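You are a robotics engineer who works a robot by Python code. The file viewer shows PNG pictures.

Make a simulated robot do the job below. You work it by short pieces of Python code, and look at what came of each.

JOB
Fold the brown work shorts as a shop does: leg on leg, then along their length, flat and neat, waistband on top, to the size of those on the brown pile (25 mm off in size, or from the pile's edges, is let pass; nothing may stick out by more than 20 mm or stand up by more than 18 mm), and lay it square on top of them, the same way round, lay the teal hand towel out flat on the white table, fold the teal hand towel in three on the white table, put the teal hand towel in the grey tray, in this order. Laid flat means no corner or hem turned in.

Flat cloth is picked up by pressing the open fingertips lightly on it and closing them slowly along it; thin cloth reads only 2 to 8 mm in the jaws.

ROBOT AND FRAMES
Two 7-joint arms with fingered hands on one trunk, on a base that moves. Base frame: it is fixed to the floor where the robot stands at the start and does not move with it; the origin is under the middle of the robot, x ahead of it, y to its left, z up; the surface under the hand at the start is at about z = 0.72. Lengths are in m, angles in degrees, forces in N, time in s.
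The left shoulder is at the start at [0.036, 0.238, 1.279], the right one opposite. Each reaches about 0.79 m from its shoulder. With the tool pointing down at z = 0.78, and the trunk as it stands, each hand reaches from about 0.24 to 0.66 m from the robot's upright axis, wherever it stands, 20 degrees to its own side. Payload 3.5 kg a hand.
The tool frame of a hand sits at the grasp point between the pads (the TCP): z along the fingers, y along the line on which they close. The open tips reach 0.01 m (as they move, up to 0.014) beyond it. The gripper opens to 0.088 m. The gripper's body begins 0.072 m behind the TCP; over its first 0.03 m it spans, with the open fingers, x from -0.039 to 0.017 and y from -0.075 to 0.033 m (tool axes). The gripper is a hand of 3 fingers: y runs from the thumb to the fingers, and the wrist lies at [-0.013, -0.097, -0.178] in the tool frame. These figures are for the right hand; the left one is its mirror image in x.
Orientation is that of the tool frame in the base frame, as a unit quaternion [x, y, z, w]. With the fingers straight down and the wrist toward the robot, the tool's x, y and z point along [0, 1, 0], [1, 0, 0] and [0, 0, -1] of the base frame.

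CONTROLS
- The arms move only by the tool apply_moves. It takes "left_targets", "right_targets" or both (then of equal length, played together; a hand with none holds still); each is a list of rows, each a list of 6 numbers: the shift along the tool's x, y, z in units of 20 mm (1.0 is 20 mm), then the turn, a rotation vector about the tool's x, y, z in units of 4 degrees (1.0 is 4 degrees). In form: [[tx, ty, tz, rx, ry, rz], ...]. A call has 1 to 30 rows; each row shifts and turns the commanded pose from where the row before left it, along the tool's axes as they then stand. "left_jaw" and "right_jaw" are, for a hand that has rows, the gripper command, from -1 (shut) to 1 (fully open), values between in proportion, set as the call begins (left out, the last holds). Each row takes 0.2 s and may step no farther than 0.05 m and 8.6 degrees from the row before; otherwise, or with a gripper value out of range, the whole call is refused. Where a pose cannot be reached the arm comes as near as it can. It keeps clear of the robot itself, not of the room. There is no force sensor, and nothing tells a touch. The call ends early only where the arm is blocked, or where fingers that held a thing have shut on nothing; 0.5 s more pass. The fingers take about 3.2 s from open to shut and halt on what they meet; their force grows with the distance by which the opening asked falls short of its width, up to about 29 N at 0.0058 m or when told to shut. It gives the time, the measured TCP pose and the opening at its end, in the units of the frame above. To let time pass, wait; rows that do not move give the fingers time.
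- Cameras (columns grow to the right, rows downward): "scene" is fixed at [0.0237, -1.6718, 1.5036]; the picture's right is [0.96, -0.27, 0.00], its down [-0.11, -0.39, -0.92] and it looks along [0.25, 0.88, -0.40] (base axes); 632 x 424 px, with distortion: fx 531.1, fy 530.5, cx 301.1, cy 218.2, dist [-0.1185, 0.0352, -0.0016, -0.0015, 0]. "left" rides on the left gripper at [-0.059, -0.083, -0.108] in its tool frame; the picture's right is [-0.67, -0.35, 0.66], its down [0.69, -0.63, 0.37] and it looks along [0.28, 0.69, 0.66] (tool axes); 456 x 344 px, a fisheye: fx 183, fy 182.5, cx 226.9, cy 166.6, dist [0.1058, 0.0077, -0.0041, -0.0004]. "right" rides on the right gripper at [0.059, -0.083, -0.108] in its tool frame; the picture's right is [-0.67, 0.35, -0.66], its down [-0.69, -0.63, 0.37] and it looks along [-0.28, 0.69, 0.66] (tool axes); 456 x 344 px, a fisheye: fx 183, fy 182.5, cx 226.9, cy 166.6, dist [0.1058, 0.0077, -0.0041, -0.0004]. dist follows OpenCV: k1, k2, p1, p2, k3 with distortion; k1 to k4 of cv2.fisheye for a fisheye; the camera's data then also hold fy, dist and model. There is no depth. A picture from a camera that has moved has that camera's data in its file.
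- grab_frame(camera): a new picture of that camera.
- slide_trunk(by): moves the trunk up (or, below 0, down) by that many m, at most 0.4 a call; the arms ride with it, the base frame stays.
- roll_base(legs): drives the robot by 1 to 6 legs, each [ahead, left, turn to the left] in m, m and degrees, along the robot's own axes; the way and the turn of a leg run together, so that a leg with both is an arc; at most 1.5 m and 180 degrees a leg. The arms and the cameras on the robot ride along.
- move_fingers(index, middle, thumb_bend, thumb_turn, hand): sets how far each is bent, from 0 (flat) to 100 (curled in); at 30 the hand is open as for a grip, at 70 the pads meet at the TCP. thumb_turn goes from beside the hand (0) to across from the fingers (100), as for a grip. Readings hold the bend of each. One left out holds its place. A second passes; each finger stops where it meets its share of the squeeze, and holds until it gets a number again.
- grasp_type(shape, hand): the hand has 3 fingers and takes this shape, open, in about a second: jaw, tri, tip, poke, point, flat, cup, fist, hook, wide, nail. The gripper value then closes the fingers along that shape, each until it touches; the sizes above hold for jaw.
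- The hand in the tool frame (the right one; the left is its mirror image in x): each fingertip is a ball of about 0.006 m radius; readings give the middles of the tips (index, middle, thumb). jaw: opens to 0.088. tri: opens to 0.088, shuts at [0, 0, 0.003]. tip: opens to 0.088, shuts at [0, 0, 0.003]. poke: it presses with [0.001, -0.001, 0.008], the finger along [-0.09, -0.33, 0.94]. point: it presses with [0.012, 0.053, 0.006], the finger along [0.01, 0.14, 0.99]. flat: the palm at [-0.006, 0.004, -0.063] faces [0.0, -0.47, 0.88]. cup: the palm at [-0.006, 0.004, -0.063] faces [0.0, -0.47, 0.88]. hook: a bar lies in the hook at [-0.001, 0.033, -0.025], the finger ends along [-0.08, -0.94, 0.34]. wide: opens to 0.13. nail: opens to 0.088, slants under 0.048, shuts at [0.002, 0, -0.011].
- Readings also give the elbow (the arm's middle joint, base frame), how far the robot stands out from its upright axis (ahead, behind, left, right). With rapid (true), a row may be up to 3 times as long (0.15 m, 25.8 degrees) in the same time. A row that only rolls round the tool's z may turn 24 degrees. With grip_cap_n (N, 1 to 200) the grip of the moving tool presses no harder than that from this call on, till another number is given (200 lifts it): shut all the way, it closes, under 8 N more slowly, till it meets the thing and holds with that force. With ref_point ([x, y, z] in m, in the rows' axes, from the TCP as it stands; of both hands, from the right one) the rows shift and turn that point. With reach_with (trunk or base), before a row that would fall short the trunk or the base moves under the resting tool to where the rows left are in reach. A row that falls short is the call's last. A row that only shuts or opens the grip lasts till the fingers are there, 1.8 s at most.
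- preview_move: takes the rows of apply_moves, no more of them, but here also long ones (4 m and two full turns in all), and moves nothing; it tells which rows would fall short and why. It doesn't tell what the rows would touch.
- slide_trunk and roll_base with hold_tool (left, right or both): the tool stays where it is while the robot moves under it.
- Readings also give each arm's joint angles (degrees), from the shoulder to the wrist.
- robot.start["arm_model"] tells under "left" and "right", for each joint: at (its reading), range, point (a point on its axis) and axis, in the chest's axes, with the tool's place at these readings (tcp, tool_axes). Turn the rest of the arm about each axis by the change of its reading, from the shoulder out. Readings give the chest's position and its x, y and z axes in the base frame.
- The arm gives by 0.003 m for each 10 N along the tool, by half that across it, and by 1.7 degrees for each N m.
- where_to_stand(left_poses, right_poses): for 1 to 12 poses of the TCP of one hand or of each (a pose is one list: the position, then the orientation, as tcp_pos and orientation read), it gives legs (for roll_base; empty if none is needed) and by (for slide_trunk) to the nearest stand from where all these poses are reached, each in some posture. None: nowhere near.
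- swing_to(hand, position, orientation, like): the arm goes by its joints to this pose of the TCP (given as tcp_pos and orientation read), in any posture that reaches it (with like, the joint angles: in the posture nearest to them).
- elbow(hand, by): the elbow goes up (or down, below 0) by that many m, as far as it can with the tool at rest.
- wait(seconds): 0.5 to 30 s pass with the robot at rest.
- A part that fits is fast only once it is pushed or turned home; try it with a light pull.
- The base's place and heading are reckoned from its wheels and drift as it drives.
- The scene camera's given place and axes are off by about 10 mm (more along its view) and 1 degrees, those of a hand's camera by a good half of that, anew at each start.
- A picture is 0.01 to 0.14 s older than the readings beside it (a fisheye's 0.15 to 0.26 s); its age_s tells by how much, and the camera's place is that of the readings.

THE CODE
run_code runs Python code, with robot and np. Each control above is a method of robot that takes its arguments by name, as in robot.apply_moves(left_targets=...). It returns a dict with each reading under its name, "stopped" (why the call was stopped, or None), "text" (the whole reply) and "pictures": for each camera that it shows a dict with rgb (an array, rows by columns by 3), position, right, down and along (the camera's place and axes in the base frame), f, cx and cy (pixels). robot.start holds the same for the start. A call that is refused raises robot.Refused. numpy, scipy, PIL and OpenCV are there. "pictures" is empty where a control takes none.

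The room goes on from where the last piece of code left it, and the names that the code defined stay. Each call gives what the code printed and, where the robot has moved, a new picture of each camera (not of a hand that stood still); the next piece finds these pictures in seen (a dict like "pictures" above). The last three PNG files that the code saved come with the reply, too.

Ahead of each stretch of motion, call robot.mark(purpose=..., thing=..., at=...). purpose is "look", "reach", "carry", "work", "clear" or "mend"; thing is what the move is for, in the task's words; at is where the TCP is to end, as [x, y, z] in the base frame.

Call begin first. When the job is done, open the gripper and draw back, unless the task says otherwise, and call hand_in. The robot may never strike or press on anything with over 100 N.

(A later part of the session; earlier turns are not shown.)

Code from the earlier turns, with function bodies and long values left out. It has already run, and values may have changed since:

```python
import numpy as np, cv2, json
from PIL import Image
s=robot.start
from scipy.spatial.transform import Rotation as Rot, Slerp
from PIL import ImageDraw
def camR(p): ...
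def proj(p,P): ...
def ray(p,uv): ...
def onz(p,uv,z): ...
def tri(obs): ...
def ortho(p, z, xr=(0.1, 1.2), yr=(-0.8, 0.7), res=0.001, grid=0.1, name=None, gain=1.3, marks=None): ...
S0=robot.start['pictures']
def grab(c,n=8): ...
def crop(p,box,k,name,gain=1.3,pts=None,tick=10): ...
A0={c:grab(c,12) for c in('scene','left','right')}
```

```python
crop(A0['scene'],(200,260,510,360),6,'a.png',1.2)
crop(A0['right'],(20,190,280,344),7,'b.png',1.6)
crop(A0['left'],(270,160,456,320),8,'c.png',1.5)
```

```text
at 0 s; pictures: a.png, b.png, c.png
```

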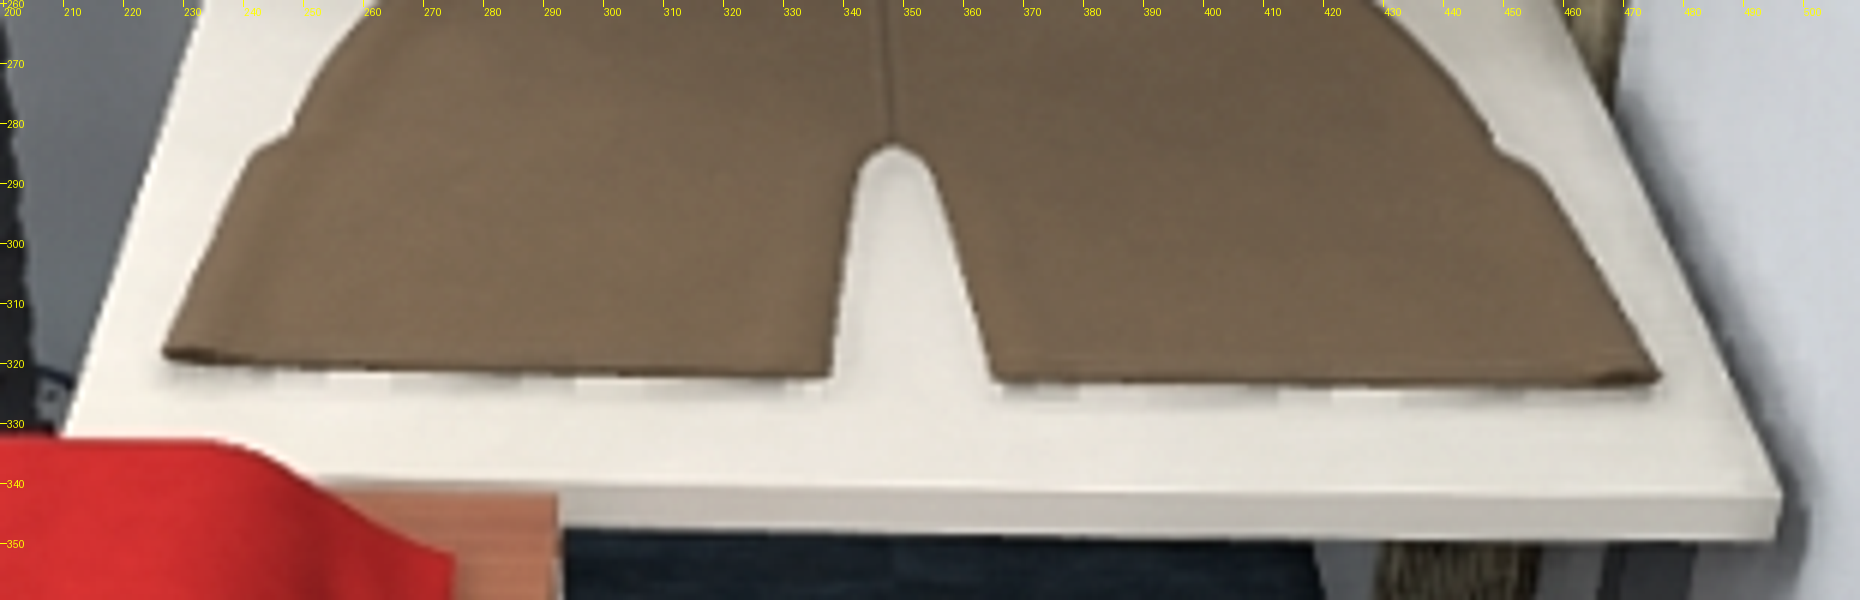

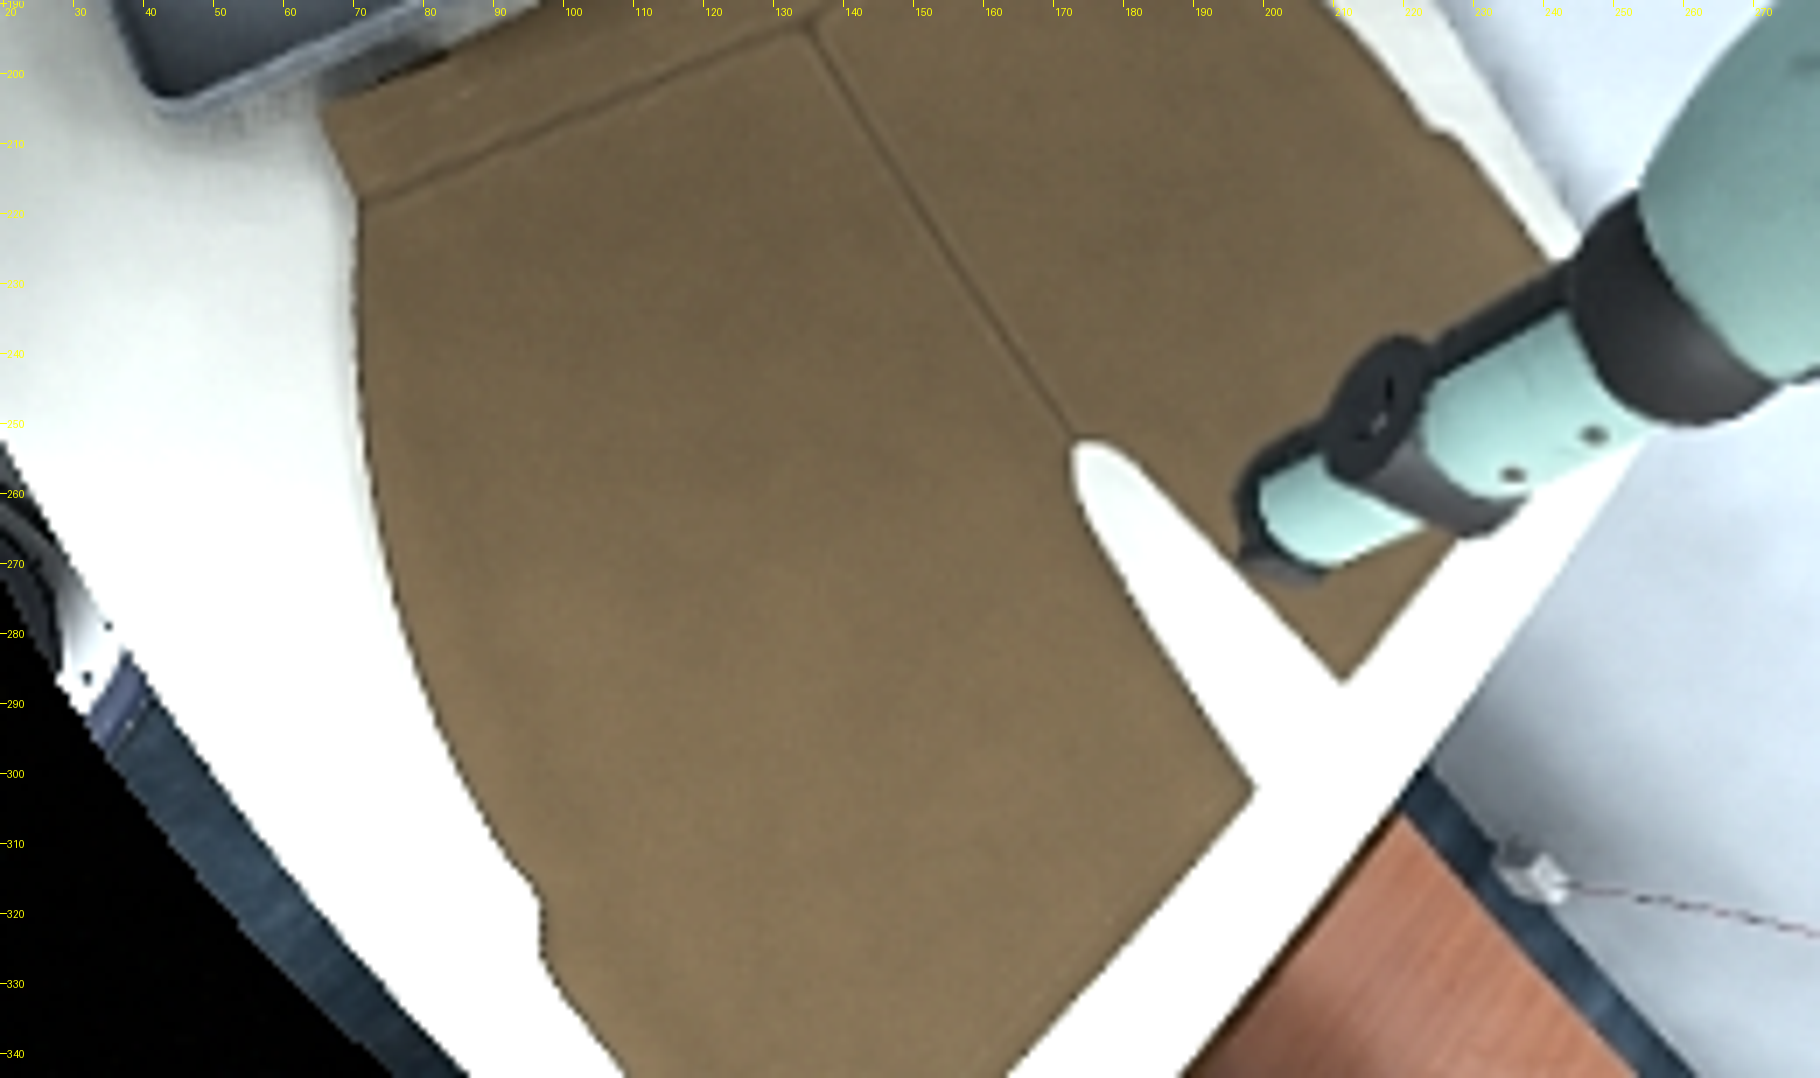

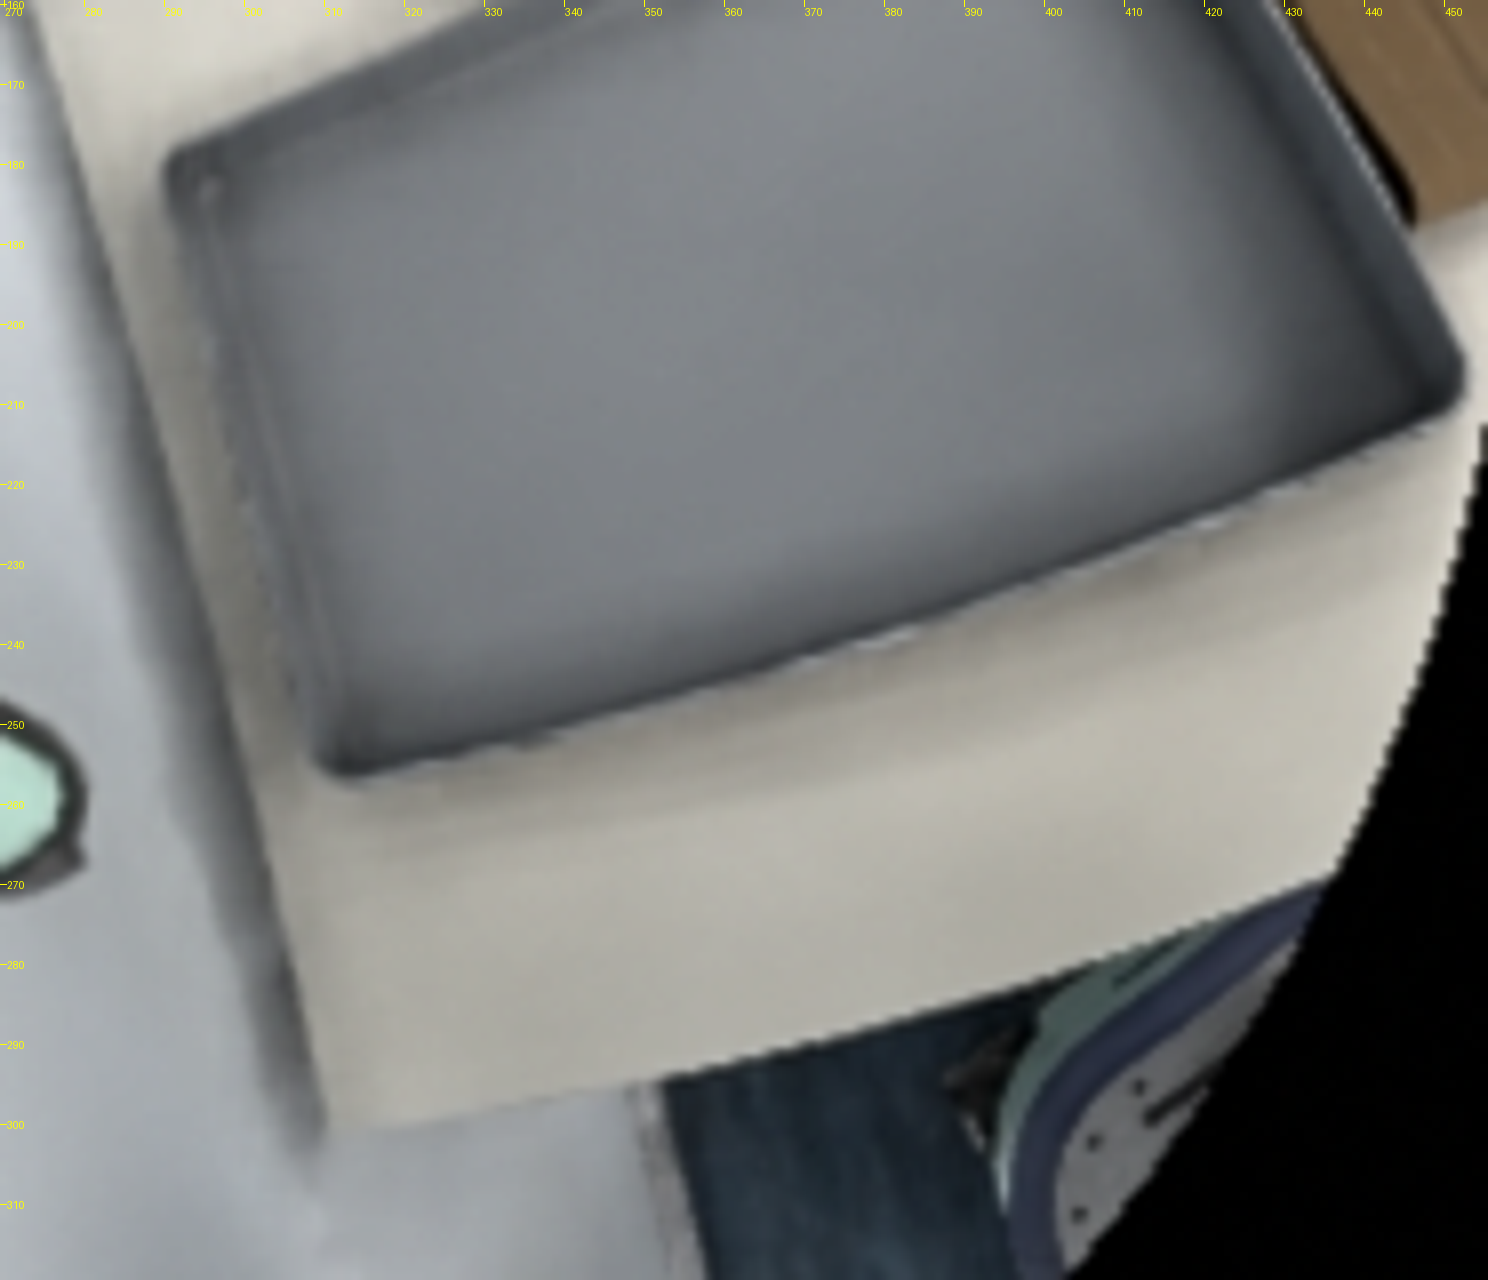

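```python
from scipy.optimize import least_squares
OBS={
'tNL':{'scene':(254.2,193.6),'left':(310.5,301.4)},
'tFL':{'scene':(428.3,195.5),'right':(154,72.8),'left':(259.8,118.1)},
'tFR':{'scene':(496.5,342.2)},
'T':{'scene':(345.5,246.3),'right':(134.9,193),'left':(422.1,116.9)},
'wF':{'scene':(403.9,237.3),'right':(171.8,155.5),'left':(366.4,84.8)},
'wN':{'scene':(287,233.6),'right':(65.1,204.8),'left':(446.4,186.6)},
'pWR':{'scene':(356.4,228.5),'right':(131.4,157.4),'left':(381.2,121.2)},
'pWL':{'scene':(354.8,205.3),'right':(106.8,109)},
'pFR':{'scene':(435.3,225.5),'right':(187.3,133.9),'left':(336.1,71.2)},
'pFL':{'scene':(422.6,197),'right':(158,83),'left':(275.6,109.8)},
'yFL':{'scene':(342,189.3),'right':(83.5,80.3),'left':(289.5,178.8)},
'yFR':{'scene':(342.3,226.4),'right':(122.6,170.8),'left':(403.8,125.2)},
'yNR':{'scene':(271.8,224.5),'right':(41.8,205.5),'left':(453.9,208.9)},
'yNL':{'scene':(282,187.4),'right':(8.5,92.3),'left':(309.5,257.3)},
'crotch':{'scene':(348.3,283.7),'right':(173.2,252.5)},
'hNi':{'scene':(338,322.2),'right':(199.1,302.4)},
'hFi':{'scene':(364.8,322.8),'right':(211.4,287.2)},
'nN':{'scene':(248,281.5),'right':(96.8,318)},
'nF':{'scene':(448.7,284),'right':(223.8,208)},
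}
def adj(p,d):
    q=dict(p); R=camR(p)
    q['position']=p['position']+d[:3]@R
    R2=Rot.from_rotvec(d[3:6]).as_matrix()@R
    q['right'],q['down'],q['along']=R2
    return q
cams=['scene','left','right']
names=[k for k in OBS if len(OBS[k])>1]
X0=np.array([tri([(A0[c],uv) for c,uv in OBS[k].items()])[0] for k in names])
def res(x):
    r=[];P=x[19:].reshape(-1,3); zt=x[18]
    C={c:adj(A0[c],x[6*i:6*i+6]) for i,c in enumerate(cams)}
    for k,X in zip(names,P):
        for c,uv in OBS[k].items(): r+=list((proj(C[c],X)-uv)/(1.2 if k[0]=='y' else 0.6))
        if k in('tNL','tFL'): r.append((X[2]-zt)/0.001)
        if k in('T','crotch','hNi','hFi'): r.append((X[2]-zt-0.005)/0.002)
    r+=list(x[0:3]/[0.008,0.008,0.015])+list(x[3:6]/np.radians(0.8))
    for o in(6,12): r+=list(x[o:o+3]/0.004)+list(x[o+3:o+6]/np.radians(0.45))
    r.append((zt-0.72)/0.005)
    return np.array(r)
sol=least_squares(res,np.r_[np.zeros(18),0.72,X0.ravel()])
x=sol.x; print(sol.cost, x[18])
CAL={c:x[6*i:6*i+6] for i,c in enumerate(cams)}
for c in cams: print(c,CAL[c][:3],np.degrees(CAL[c][3:]))
PT=dict(zip(names,x[19:].reshape(-1,3)))
C0={c:adj(A0[c],CAL[c]) for c in cams}
for k in names: print(k,PT[k],[np.round(proj(C0[c],PT[k])-uv,1) for c,uv in OBS[k].items()])
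PT['tFR']=onz(C0['scene'],OBS['tFR']['scene'],x[18])[0]
print(PT['tFR'])
for a,b in(('tNL','tFL'),('tFR','tFL')):
    d=PT[b]-PT[a]; print(np.linalg.norm(d),np.degrees(np.arctan2(d[1],d[0])))
```

```text
6.098097387838956 0.719723962853775
scene [ 0.0025 -0.0014  0.0011] [ 0.3824 -1.0307 -0.5573]
left [0.0011 0.0004 0.0017] [0.3693 0.129  0.0204]
right [ 0.0008  0.0001 -0.0021] [-0.0335 -0.1494 -0.0982]
tNL [0.4329 0.3013 0.7197] [array([ 0.1, -0.1]), array([0., 0.])]
tFL [1.0976 0.0712 0.7197] [array([-0.1,  0.1]), array([ 0.3, -0. ]), array([-0. ,  0.2])]
T [ 0.6089 -0.2597  0.726 ] [array([0.1, 0.2]), array([0. , 0.3]), array([-0.2,  0.2])]
wF [ 0.8146 -0.2659  0.7311] [array([0.1, 0.1]), array([-0.2, -0.3]), array([ 0.2, -0.1])]
wN [ 0.4469 -0.1381  0.7387] [array([-0.2,  0.2]), array([ 0. , -0.2]), array([ 0.1, -0.1])]
pWR [ 0.6846 -0.1721  0.7411] [array([ 0.7, -0.3]), array([-0.5,  0.3]), array([0.1, 0.1])]
pWL [0.751  0.0107 0.744 ] [array([-0.1,  0. ]), array([ 0., -0.])]
pFR [ 0.9372 -0.2532  0.7515] [array([-0.2,  0.1]), array([ 0.5, -0.1]), array([-0.1,  0.2])]
pFL [1.0314 0.0027 0.7475] [array([ 0., -0.]), array([-0.1,  0.1]), array([-0.1, -0.1])]
yFL [0.7507 0.1419 0.7601] [array([ 0.1, -0. ]), array([-0.3,  0.2]), array([-0.2, -0.2])]
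yFR [ 0.6221 -0.1873  0.7628] [array([-0.6,  0.1]), array([0.2, 0.1]), array([-0.3, -0.2])]
yNR [ 0.4039 -0.1027  0.7624] [array([-0.3,  0.1]), array([-0.2, -0.1]), array([-0.1, -0.3])]
yNL [0.5303 0.226  0.7613] [array([0.2, 0.2]), array([-0.3, -0.2]), array([ 0.1, -0.2])]
crotch [ 0.5336 -0.4732  0.7239] [array([ 0.1, -0.2]), array([0. , 0.1])]
hNi [ 0.438  -0.6422  0.7247] [array([-0.2,  0. ]), array([ 0.2, -0.2])]
hFi [ 0.5025 -0.6644  0.7244] [array([ 0.1, -0.1]), array([-0.1,  0.2])]
nN [ 0.2637 -0.3793  0.7247] [array([-0.1, -0. ]), array([ 0.1, -0.1])]
nF [ 0.8011 -0.5698  0.7278] [array([-0.,  0.]), array([ 0., -0.])]
[ 0.7763 -0.8342  0.7197]
0.7033409964596595 -19.096921161983303
0.9607051648894472 70.46285627277845
at 0 s; pictures: none, as the robot has not moved
```

```python
TH=np.radians(-19.3); ZT=0.72
RT=Rot.from_euler('z',TH).as_matrix()
def toT(P): return np.asarray(P,float)@RT
def toB(Q): return np.asarray(Q,float)@RT.T
PT['hNo']=onz(C0['scene'],(226.5,317.8),0.727)[0]; PT['hFo']=onz(C0['scene'],(476.5,322.2),0.727)[0]
for k in PT: print(k,toT(PT[k]))
def camT(p):
    q=dict(p)
    for k in('position','right','down','along'): q[k]=toT(p[k])
    return q
ortho(camT(C0['scene']),0.725,xr=(0.2,1.1),yr=(-0.65,0.5),res=0.00075,grid=0.05,name='a.png',gain=1.2)
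ortho(camT(C0['right']),0.745,xr=(0.6,1.1),yr=(-0.05,0.5),res=0.0005,grid=0.05,name='b.png',gain=1.6)
crop(A0['scene'],(130,90,270,200),10,'c.png',1.3)
```

```text
tNL [0.309  0.4274 0.7197]
tFL [1.0124 0.4299 0.7197]
T [ 0.6605 -0.0438  0.726 ]
wF [0.8567 0.0183 0.7311]
wN [0.4674 0.0174 0.7387]
pWR [0.703  0.0638 0.7411]
pWL [0.7052 0.2583 0.744 ]
pFR [0.9682 0.0708 0.7515]
pFL [0.9725 0.3434 0.7475]
yFL [0.6616 0.382  0.7601]
yFR [0.649  0.0288 0.7628]
yNR [0.4152 0.0365 0.7624]
yNL [0.4258 0.3886 0.7613]
crotch [ 0.66   -0.2702  0.7239]
hNi [ 0.6257 -0.4613  0.7247]
hFi [ 0.6938 -0.461   0.7244]
nN [ 0.3743 -0.2708  0.7247]
nF [ 0.9444 -0.273   0.7278]
tFR [ 1.0084 -0.5308  0.7197]
hNo [ 0.3435 -0.4559  0.727 ]
hFo [ 0.9768 -0.4578  0.727 ]
at 0 s; pictures: a.png, b.png, c.png
```

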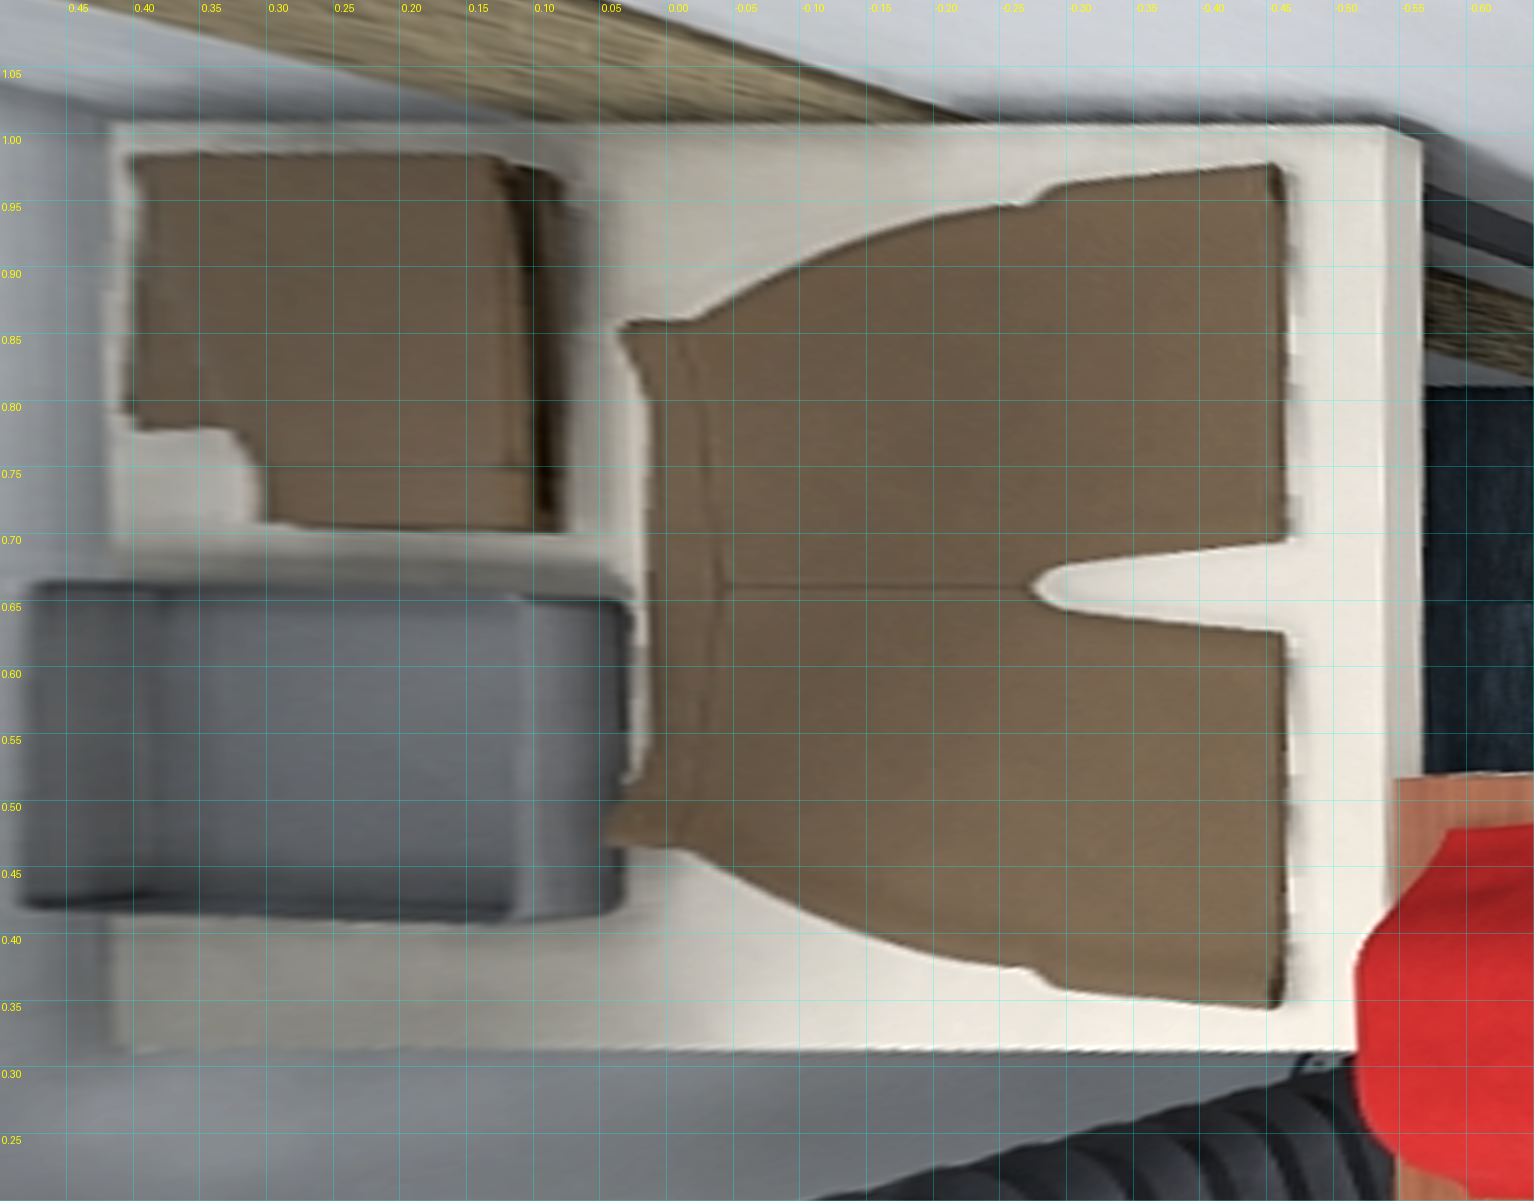

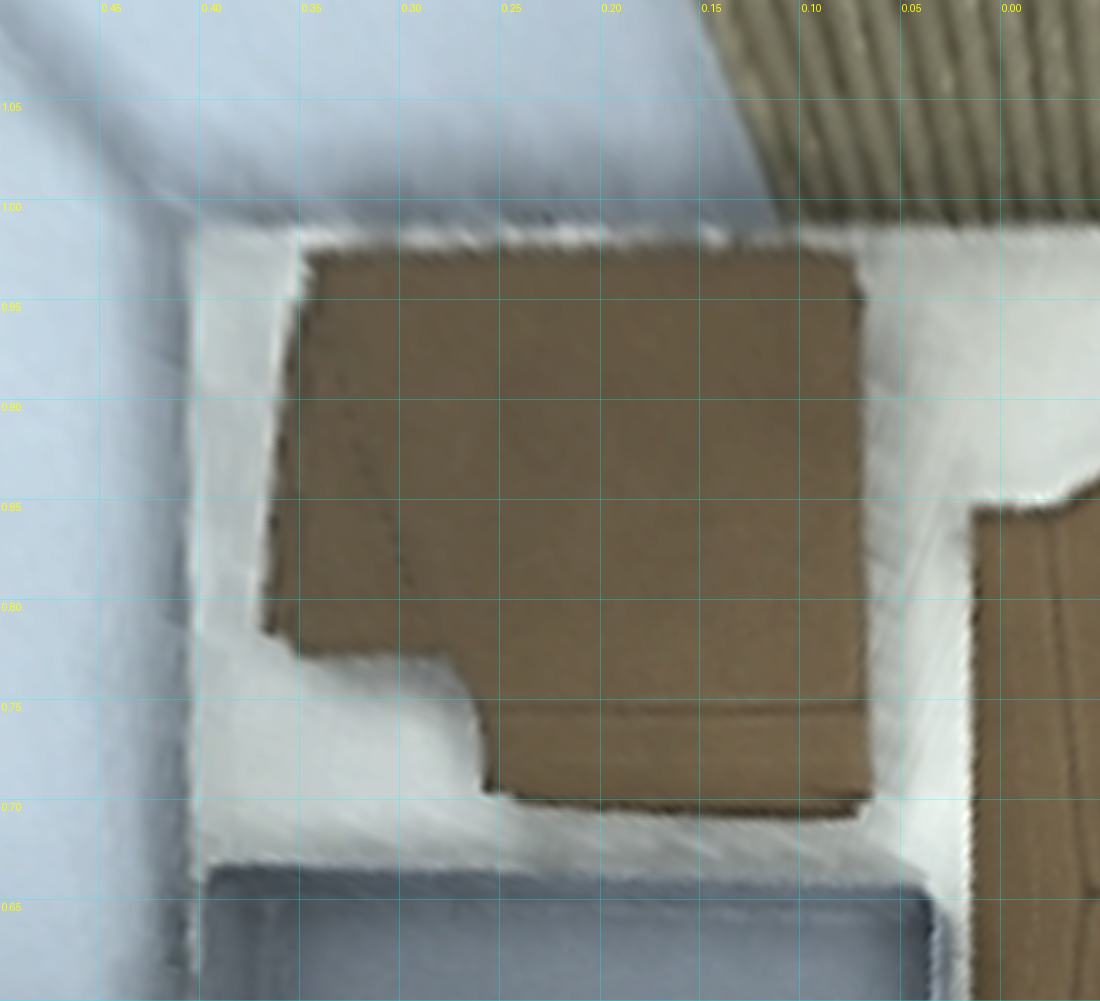

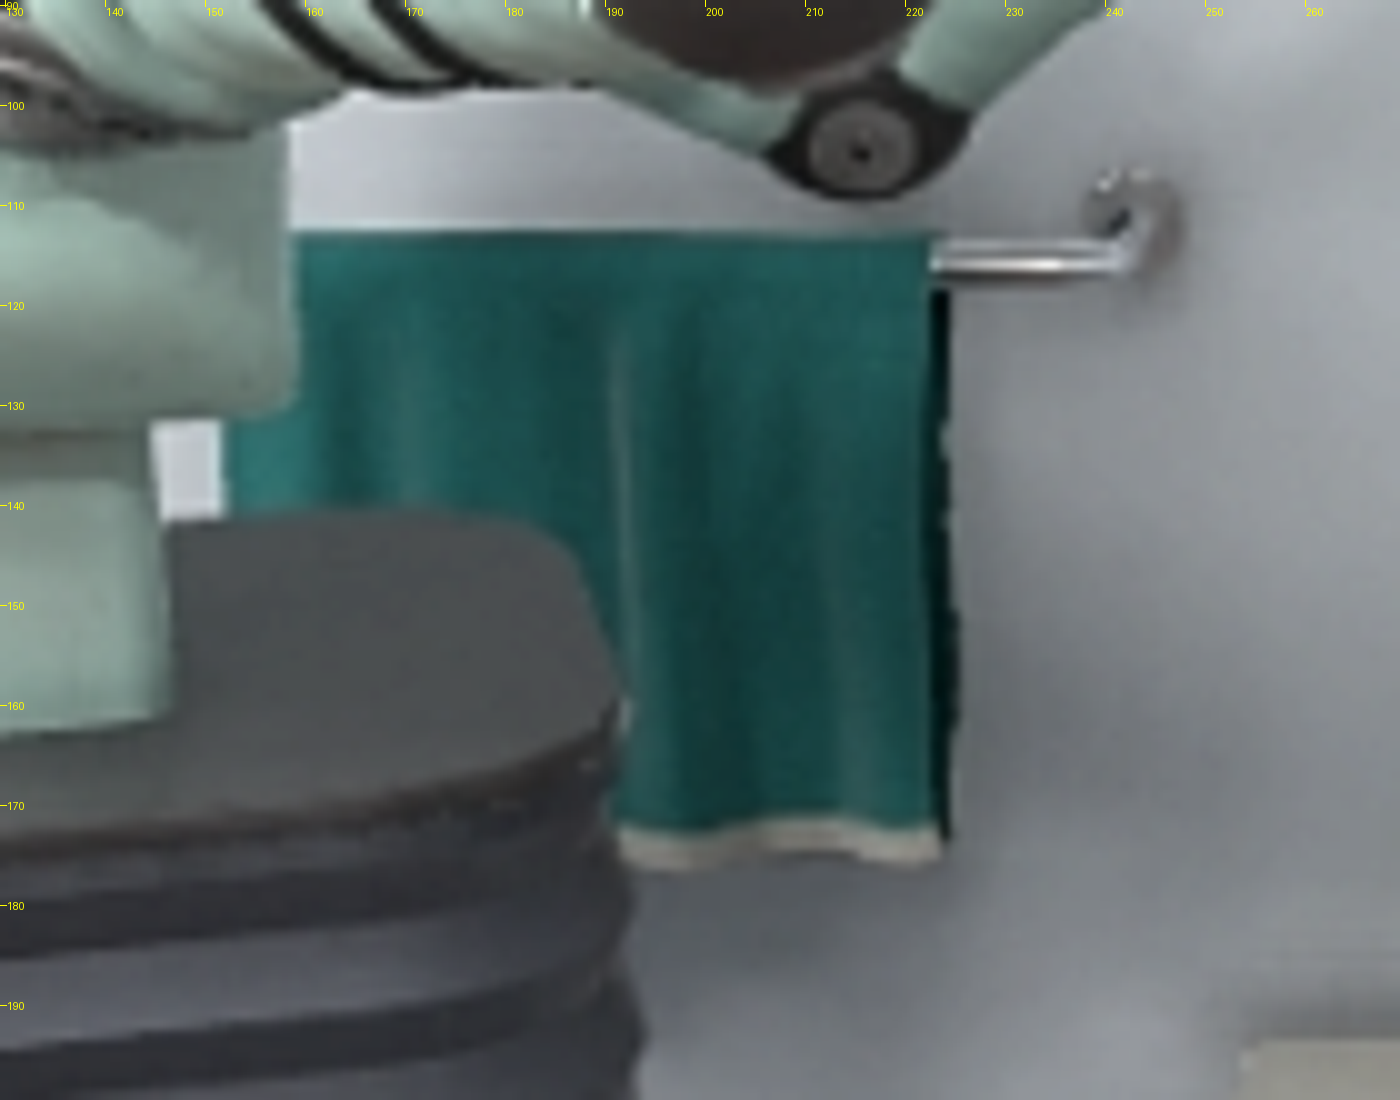

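```python
Rdown=np.array([[0,1,0],[1,0,0],[0,0,-1.]]).T  # columns x,y,z
def ori(yaw=0,pitch=0,roll=0):
    # base frame; yaw: heading of tool y; pitch>0: fingers lean toward heading; roll about heading
    return Rot.from_euler('z',yaw,degrees=True).as_matrix()@Rot.from_euler('x',roll,degrees=True).as_matrix()@Rot.from_euler('y',-pitch,degrees=True).as_matrix()@Rdown
def pose7(p,R): return [float(a) for a in list(p)+list(Rot.from_matrix(R).as_quat())]
for pit in(0,20,40):
  for X in(0.65,0.7,0.75,0.8,0.85,0.9,1.0):
    r=robot.where_to_stand(right_poses=[pose7([X,-0.24,0.73],ori(0,pit))])
    print(pit,X,{k:v for k,v in r.items() if k in('legs','by')} if r else None)
print(r)
```

```text
0 0.65 {'legs': [], 'by': -0.2}
0 0.7 {'legs': [], 'by': -0.3}
0 0.75 {'legs': [[0.075, 0.0, 0.0]], 'by': -0.3}
0 0.8 {'legs': [[0.075, 0.0, 0.0]], 'by': -0.3}
0 0.85 {'legs': [[0.15, 0.0, 0.0]], 'by': -0.3}
0 0.9 {'legs': [[0.225, 0.0, 0.0]], 'by': -0.3}
0 1.0 {'legs': [[0.15, -0.075, 0.0], [0.0, 0.0, 30.0]], 'by': -0.3}
20 0.65 {'legs': [], 'by': -0.2}
20 0.7 {'legs': [], 'by': -0.3}
20 0.75 {'legs': [], 'by': -0.3}
20 0.8 {'legs': [[0.075, 0.0, 0.0]], 'by': -0.3}
20 0.85 {'legs': [[0.075, 0.0, 0.0]], 'by': -0.3}
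20 0.9 {'legs': [[0.15, 0.0, 0.0]], 'by': -0.3}
20 1.0 {'legs': [[0.225, 0.0, 0.0]], 'by': -0.3}
40 0.65 {'legs': [], 'by': -0.2}
40 0.7 {'legs': [], 'by': -0.3}
40 0.75 {'legs': [], 'by': -0.3}
40 0.8 {'legs': [], 'by': -0.3}
40 0.85 {'legs': [[0.075, 0.0, 0.0]], 'by': -0.3}
40 0.9 {'legs': [[0.15, 0.0, 0.0]], 'by': -0.3}
40 1.0 {'legs': [[0.225, 0.0, 0.0]], 'by': -0.3}
{'stopped': None, 'text': 'legs: [[0.225, 0.0, 0.0]]\nby: -0.3', 'legs': [[0.225, 0.0, 0.0]], 'by': -0.3, 'pictures': {}}
at 0 s; pictures: scene
```

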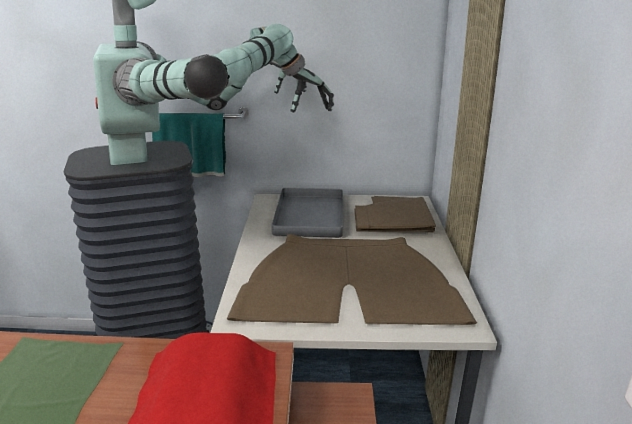

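```python
ortho(C0['scene'],1.0,xr=(-0.4,0.4),yr=(-0.4,0.4),res=0.001,grid=0.05,name='a.png',gain=1.8)
ortho(C0['left'],0.25,xr=(0.0,0.8),yr=(-0.4,0.5),res=0.001,grid=0.05,name='b.png',gain=2)
crop(A0['scene'],(40,120,320,424),4,'c.png',1.8,tick=20)
```

```text
at 0 s; pictures: a.png, b.png, c.png
```

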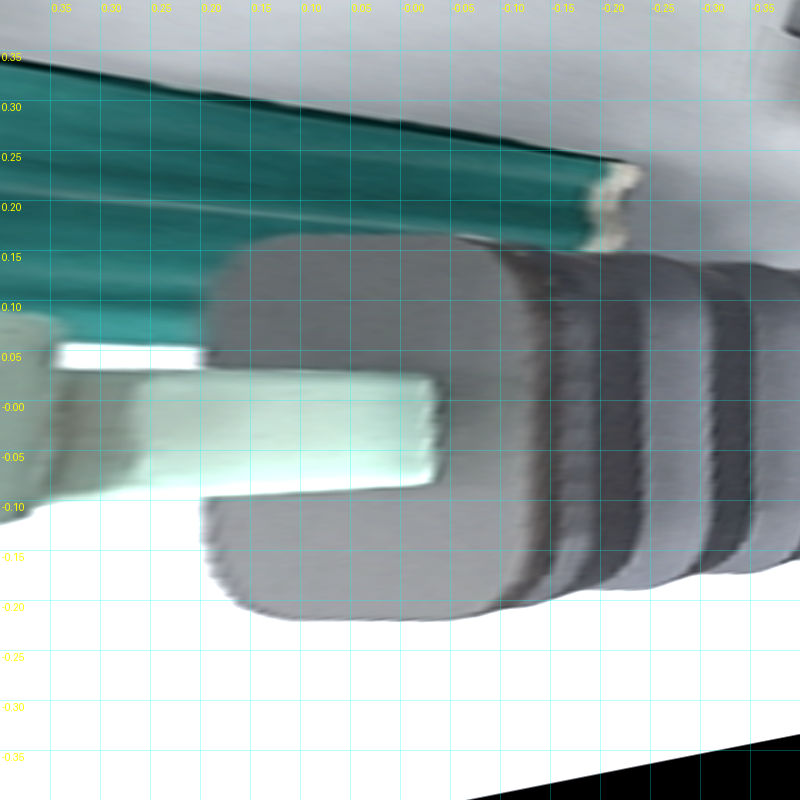

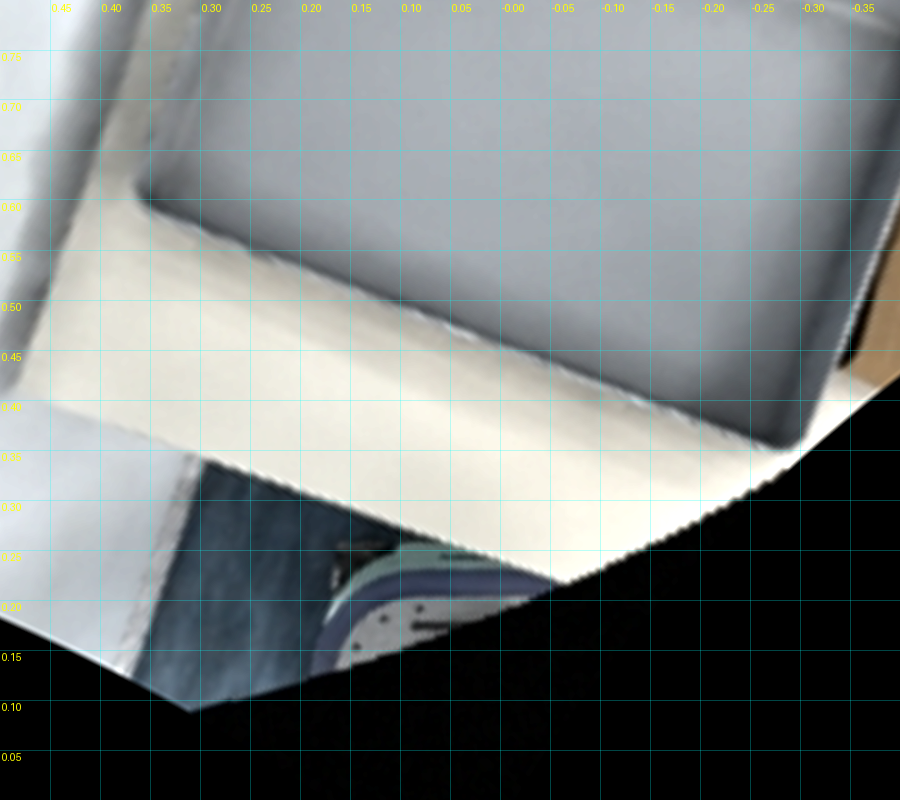

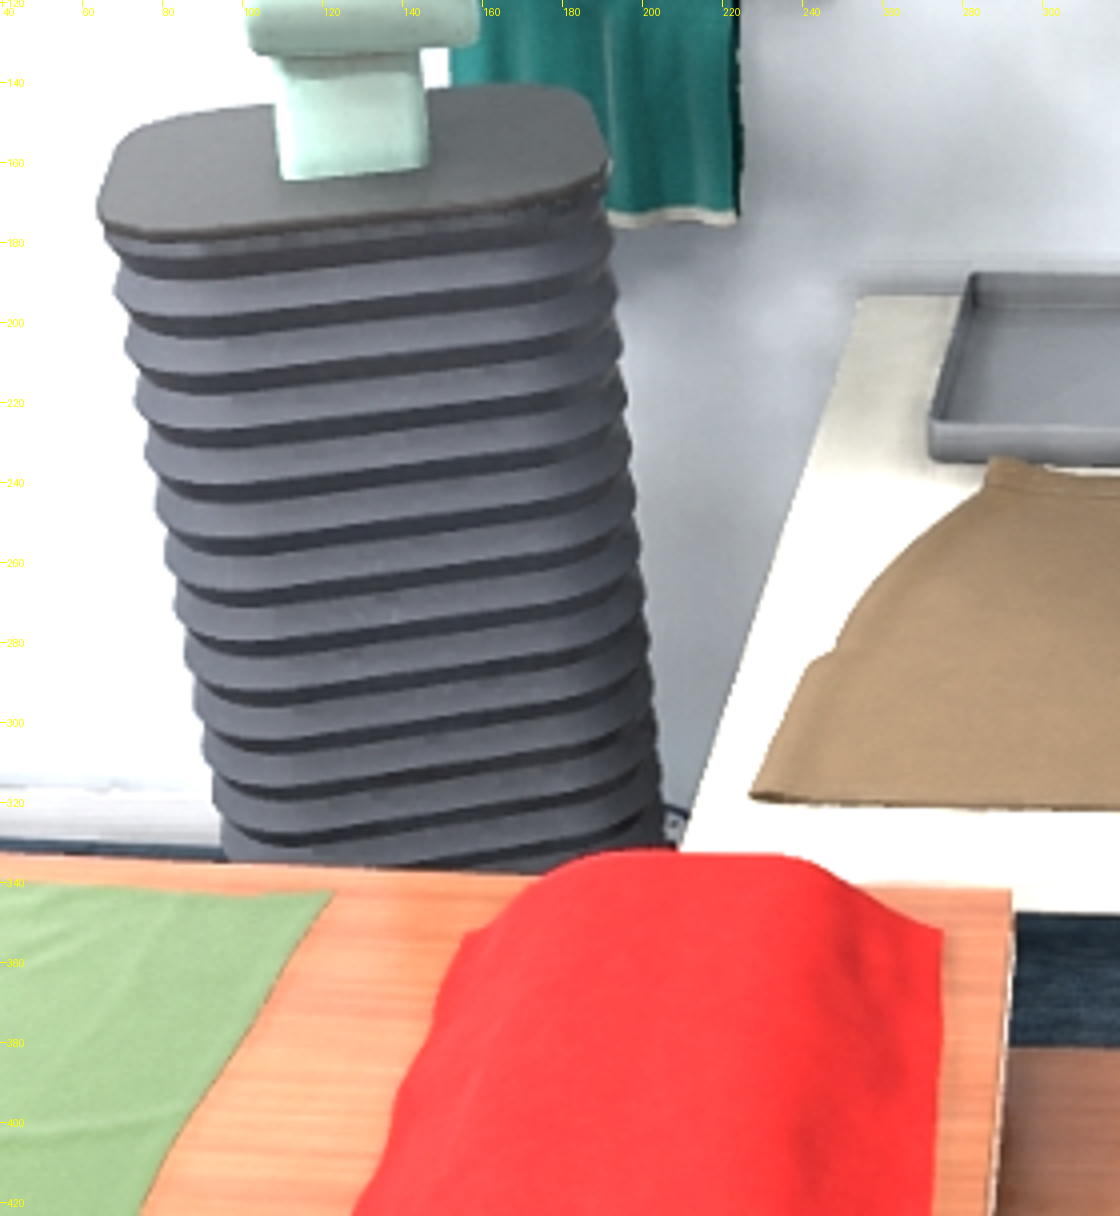

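```python
CT={c:camT(C0[c]) for c in C0}
for uv in[(292.5,341.5),(373,382)]:
    print(tri([(CT['scene'],uv),(CT['right'],(220.2,305.8))]))
for z in(0.72,0.75,0.8,0.85,0.9,0.95): print(z,onz(CT['scene'],[(292.5,341.5),(0,331),(288,423)],z))
def onv(p,uv,v):
    D=ray(p,uv); t=(v-p['position'][1])/D[:,1]; return p['position']+D*t[:,None]
def onu(p,uv,u):
    D=ray(p,uv); t=(u-p['position'][0])/D[:,0]; return p['position']+D*t[:,None]
print('wall floor',onz(CT['left'],[(352.5,294.5),(358,318)],0.0))
print('wall floor scene',onz(CT['scene'],[(2,329),(90,331)],0.0))
print('corner',tri([(CT['right'],(157,69.5)),(CT['left'],(257.5,116))]))
for v in(0.45,0.40,0.37): print(v,onv(CT['scene'],[(243,111.5),(241,115.5),(222.5,113),(152,135),(223,175)],v))
print('thick',onv(CT['scene'],[(495,342.3),(495,349.3),(300,340),(300,347.3)],-0.531))
crop(A0['scene'],(400,320,520,424),8,'a.png',1.8)
crop(A0['right'],(170,270,400,344),8,'b.png',1.5)
```

```text
(array([ 0.589 , -0.5302,  0.7432]), [array([30.8, -9.1]), array([-13. ,  19.1])])
(array([ 0.7064, -0.5968,  0.6504]), [array([-0.6,  0.1]), array([ 0.2, -0.3])])
0.72 [[ 0.5157 -0.5377  0.72  ]
 [-0.2238 -0.54    0.72  ]
 [ 0.5209 -0.8001  0.72  ]]
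0.75 [[ 0.5181 -0.5771  0.75  ]
 [-0.1931 -0.5793  0.75  ]
 [ 0.5231 -0.8295  0.75  ]]
0.8 [[ 0.522  -0.6428  0.8   ]
 [-0.1421 -0.6448  0.8   ]
 [ 0.5267 -0.8785  0.8   ]]
0.85 [[ 0.5259 -0.7085  0.85  ]
 [-0.091  -0.7104  0.85  ]
 [ 0.5303 -0.9274  0.85  ]]
0.9 [[ 0.5299 -0.7741  0.9   ]
 [-0.04   -0.7759  0.9   ]
 [ 0.5338 -0.9764  0.9   ]]
0.95 [[ 0.5338 -0.8398  0.95  ]
 [ 0.0111 -0.8415  0.95  ]
 [ 0.5374 -1.0253  0.95  ]]
wall floor [[0.1791 0.4252 0.    ]
 [0.0407 0.4258 0.    ]]
wall floor scene [[-0.9579  0.4205  0.    ]
 [-0.5126  0.4374  0.    ]]
corner (array([1.0178, 0.4318, 0.7372]), [array([-0.4,  0.4]), array([-0.5, -0.4])])
0.45 [[ 0.2745  0.45    1.0503]
 [ 0.2661  0.45    1.0346]
 [ 0.1944  0.45    1.0442]
 [-0.0946  0.45    0.9559]
 [ 0.1815  0.45    0.7898]]
0.4 [[ 0.282   0.4     1.0615]
 [ 0.2738  0.4     1.0462]
 [ 0.2038  0.4     1.0556]
 [-0.0779  0.4     0.9695]
 [ 0.1913  0.4     0.8075]]
0.37 [[ 0.2865  0.37    1.0683]
 [ 0.2784  0.37    1.0532]
 [ 0.2095  0.37    1.0625]
 [-0.0679  0.37    0.9777]
 [ 0.1972  0.37    0.8181]]
thick [[ 1.0047 -0.531   0.7196]
 [ 1.0082 -0.531   0.6985]
 [ 0.5334 -0.531   0.7199]
 [ 0.5334 -0.531   0.698 ]]
at 0 s; pictures: a.png, b.png
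```

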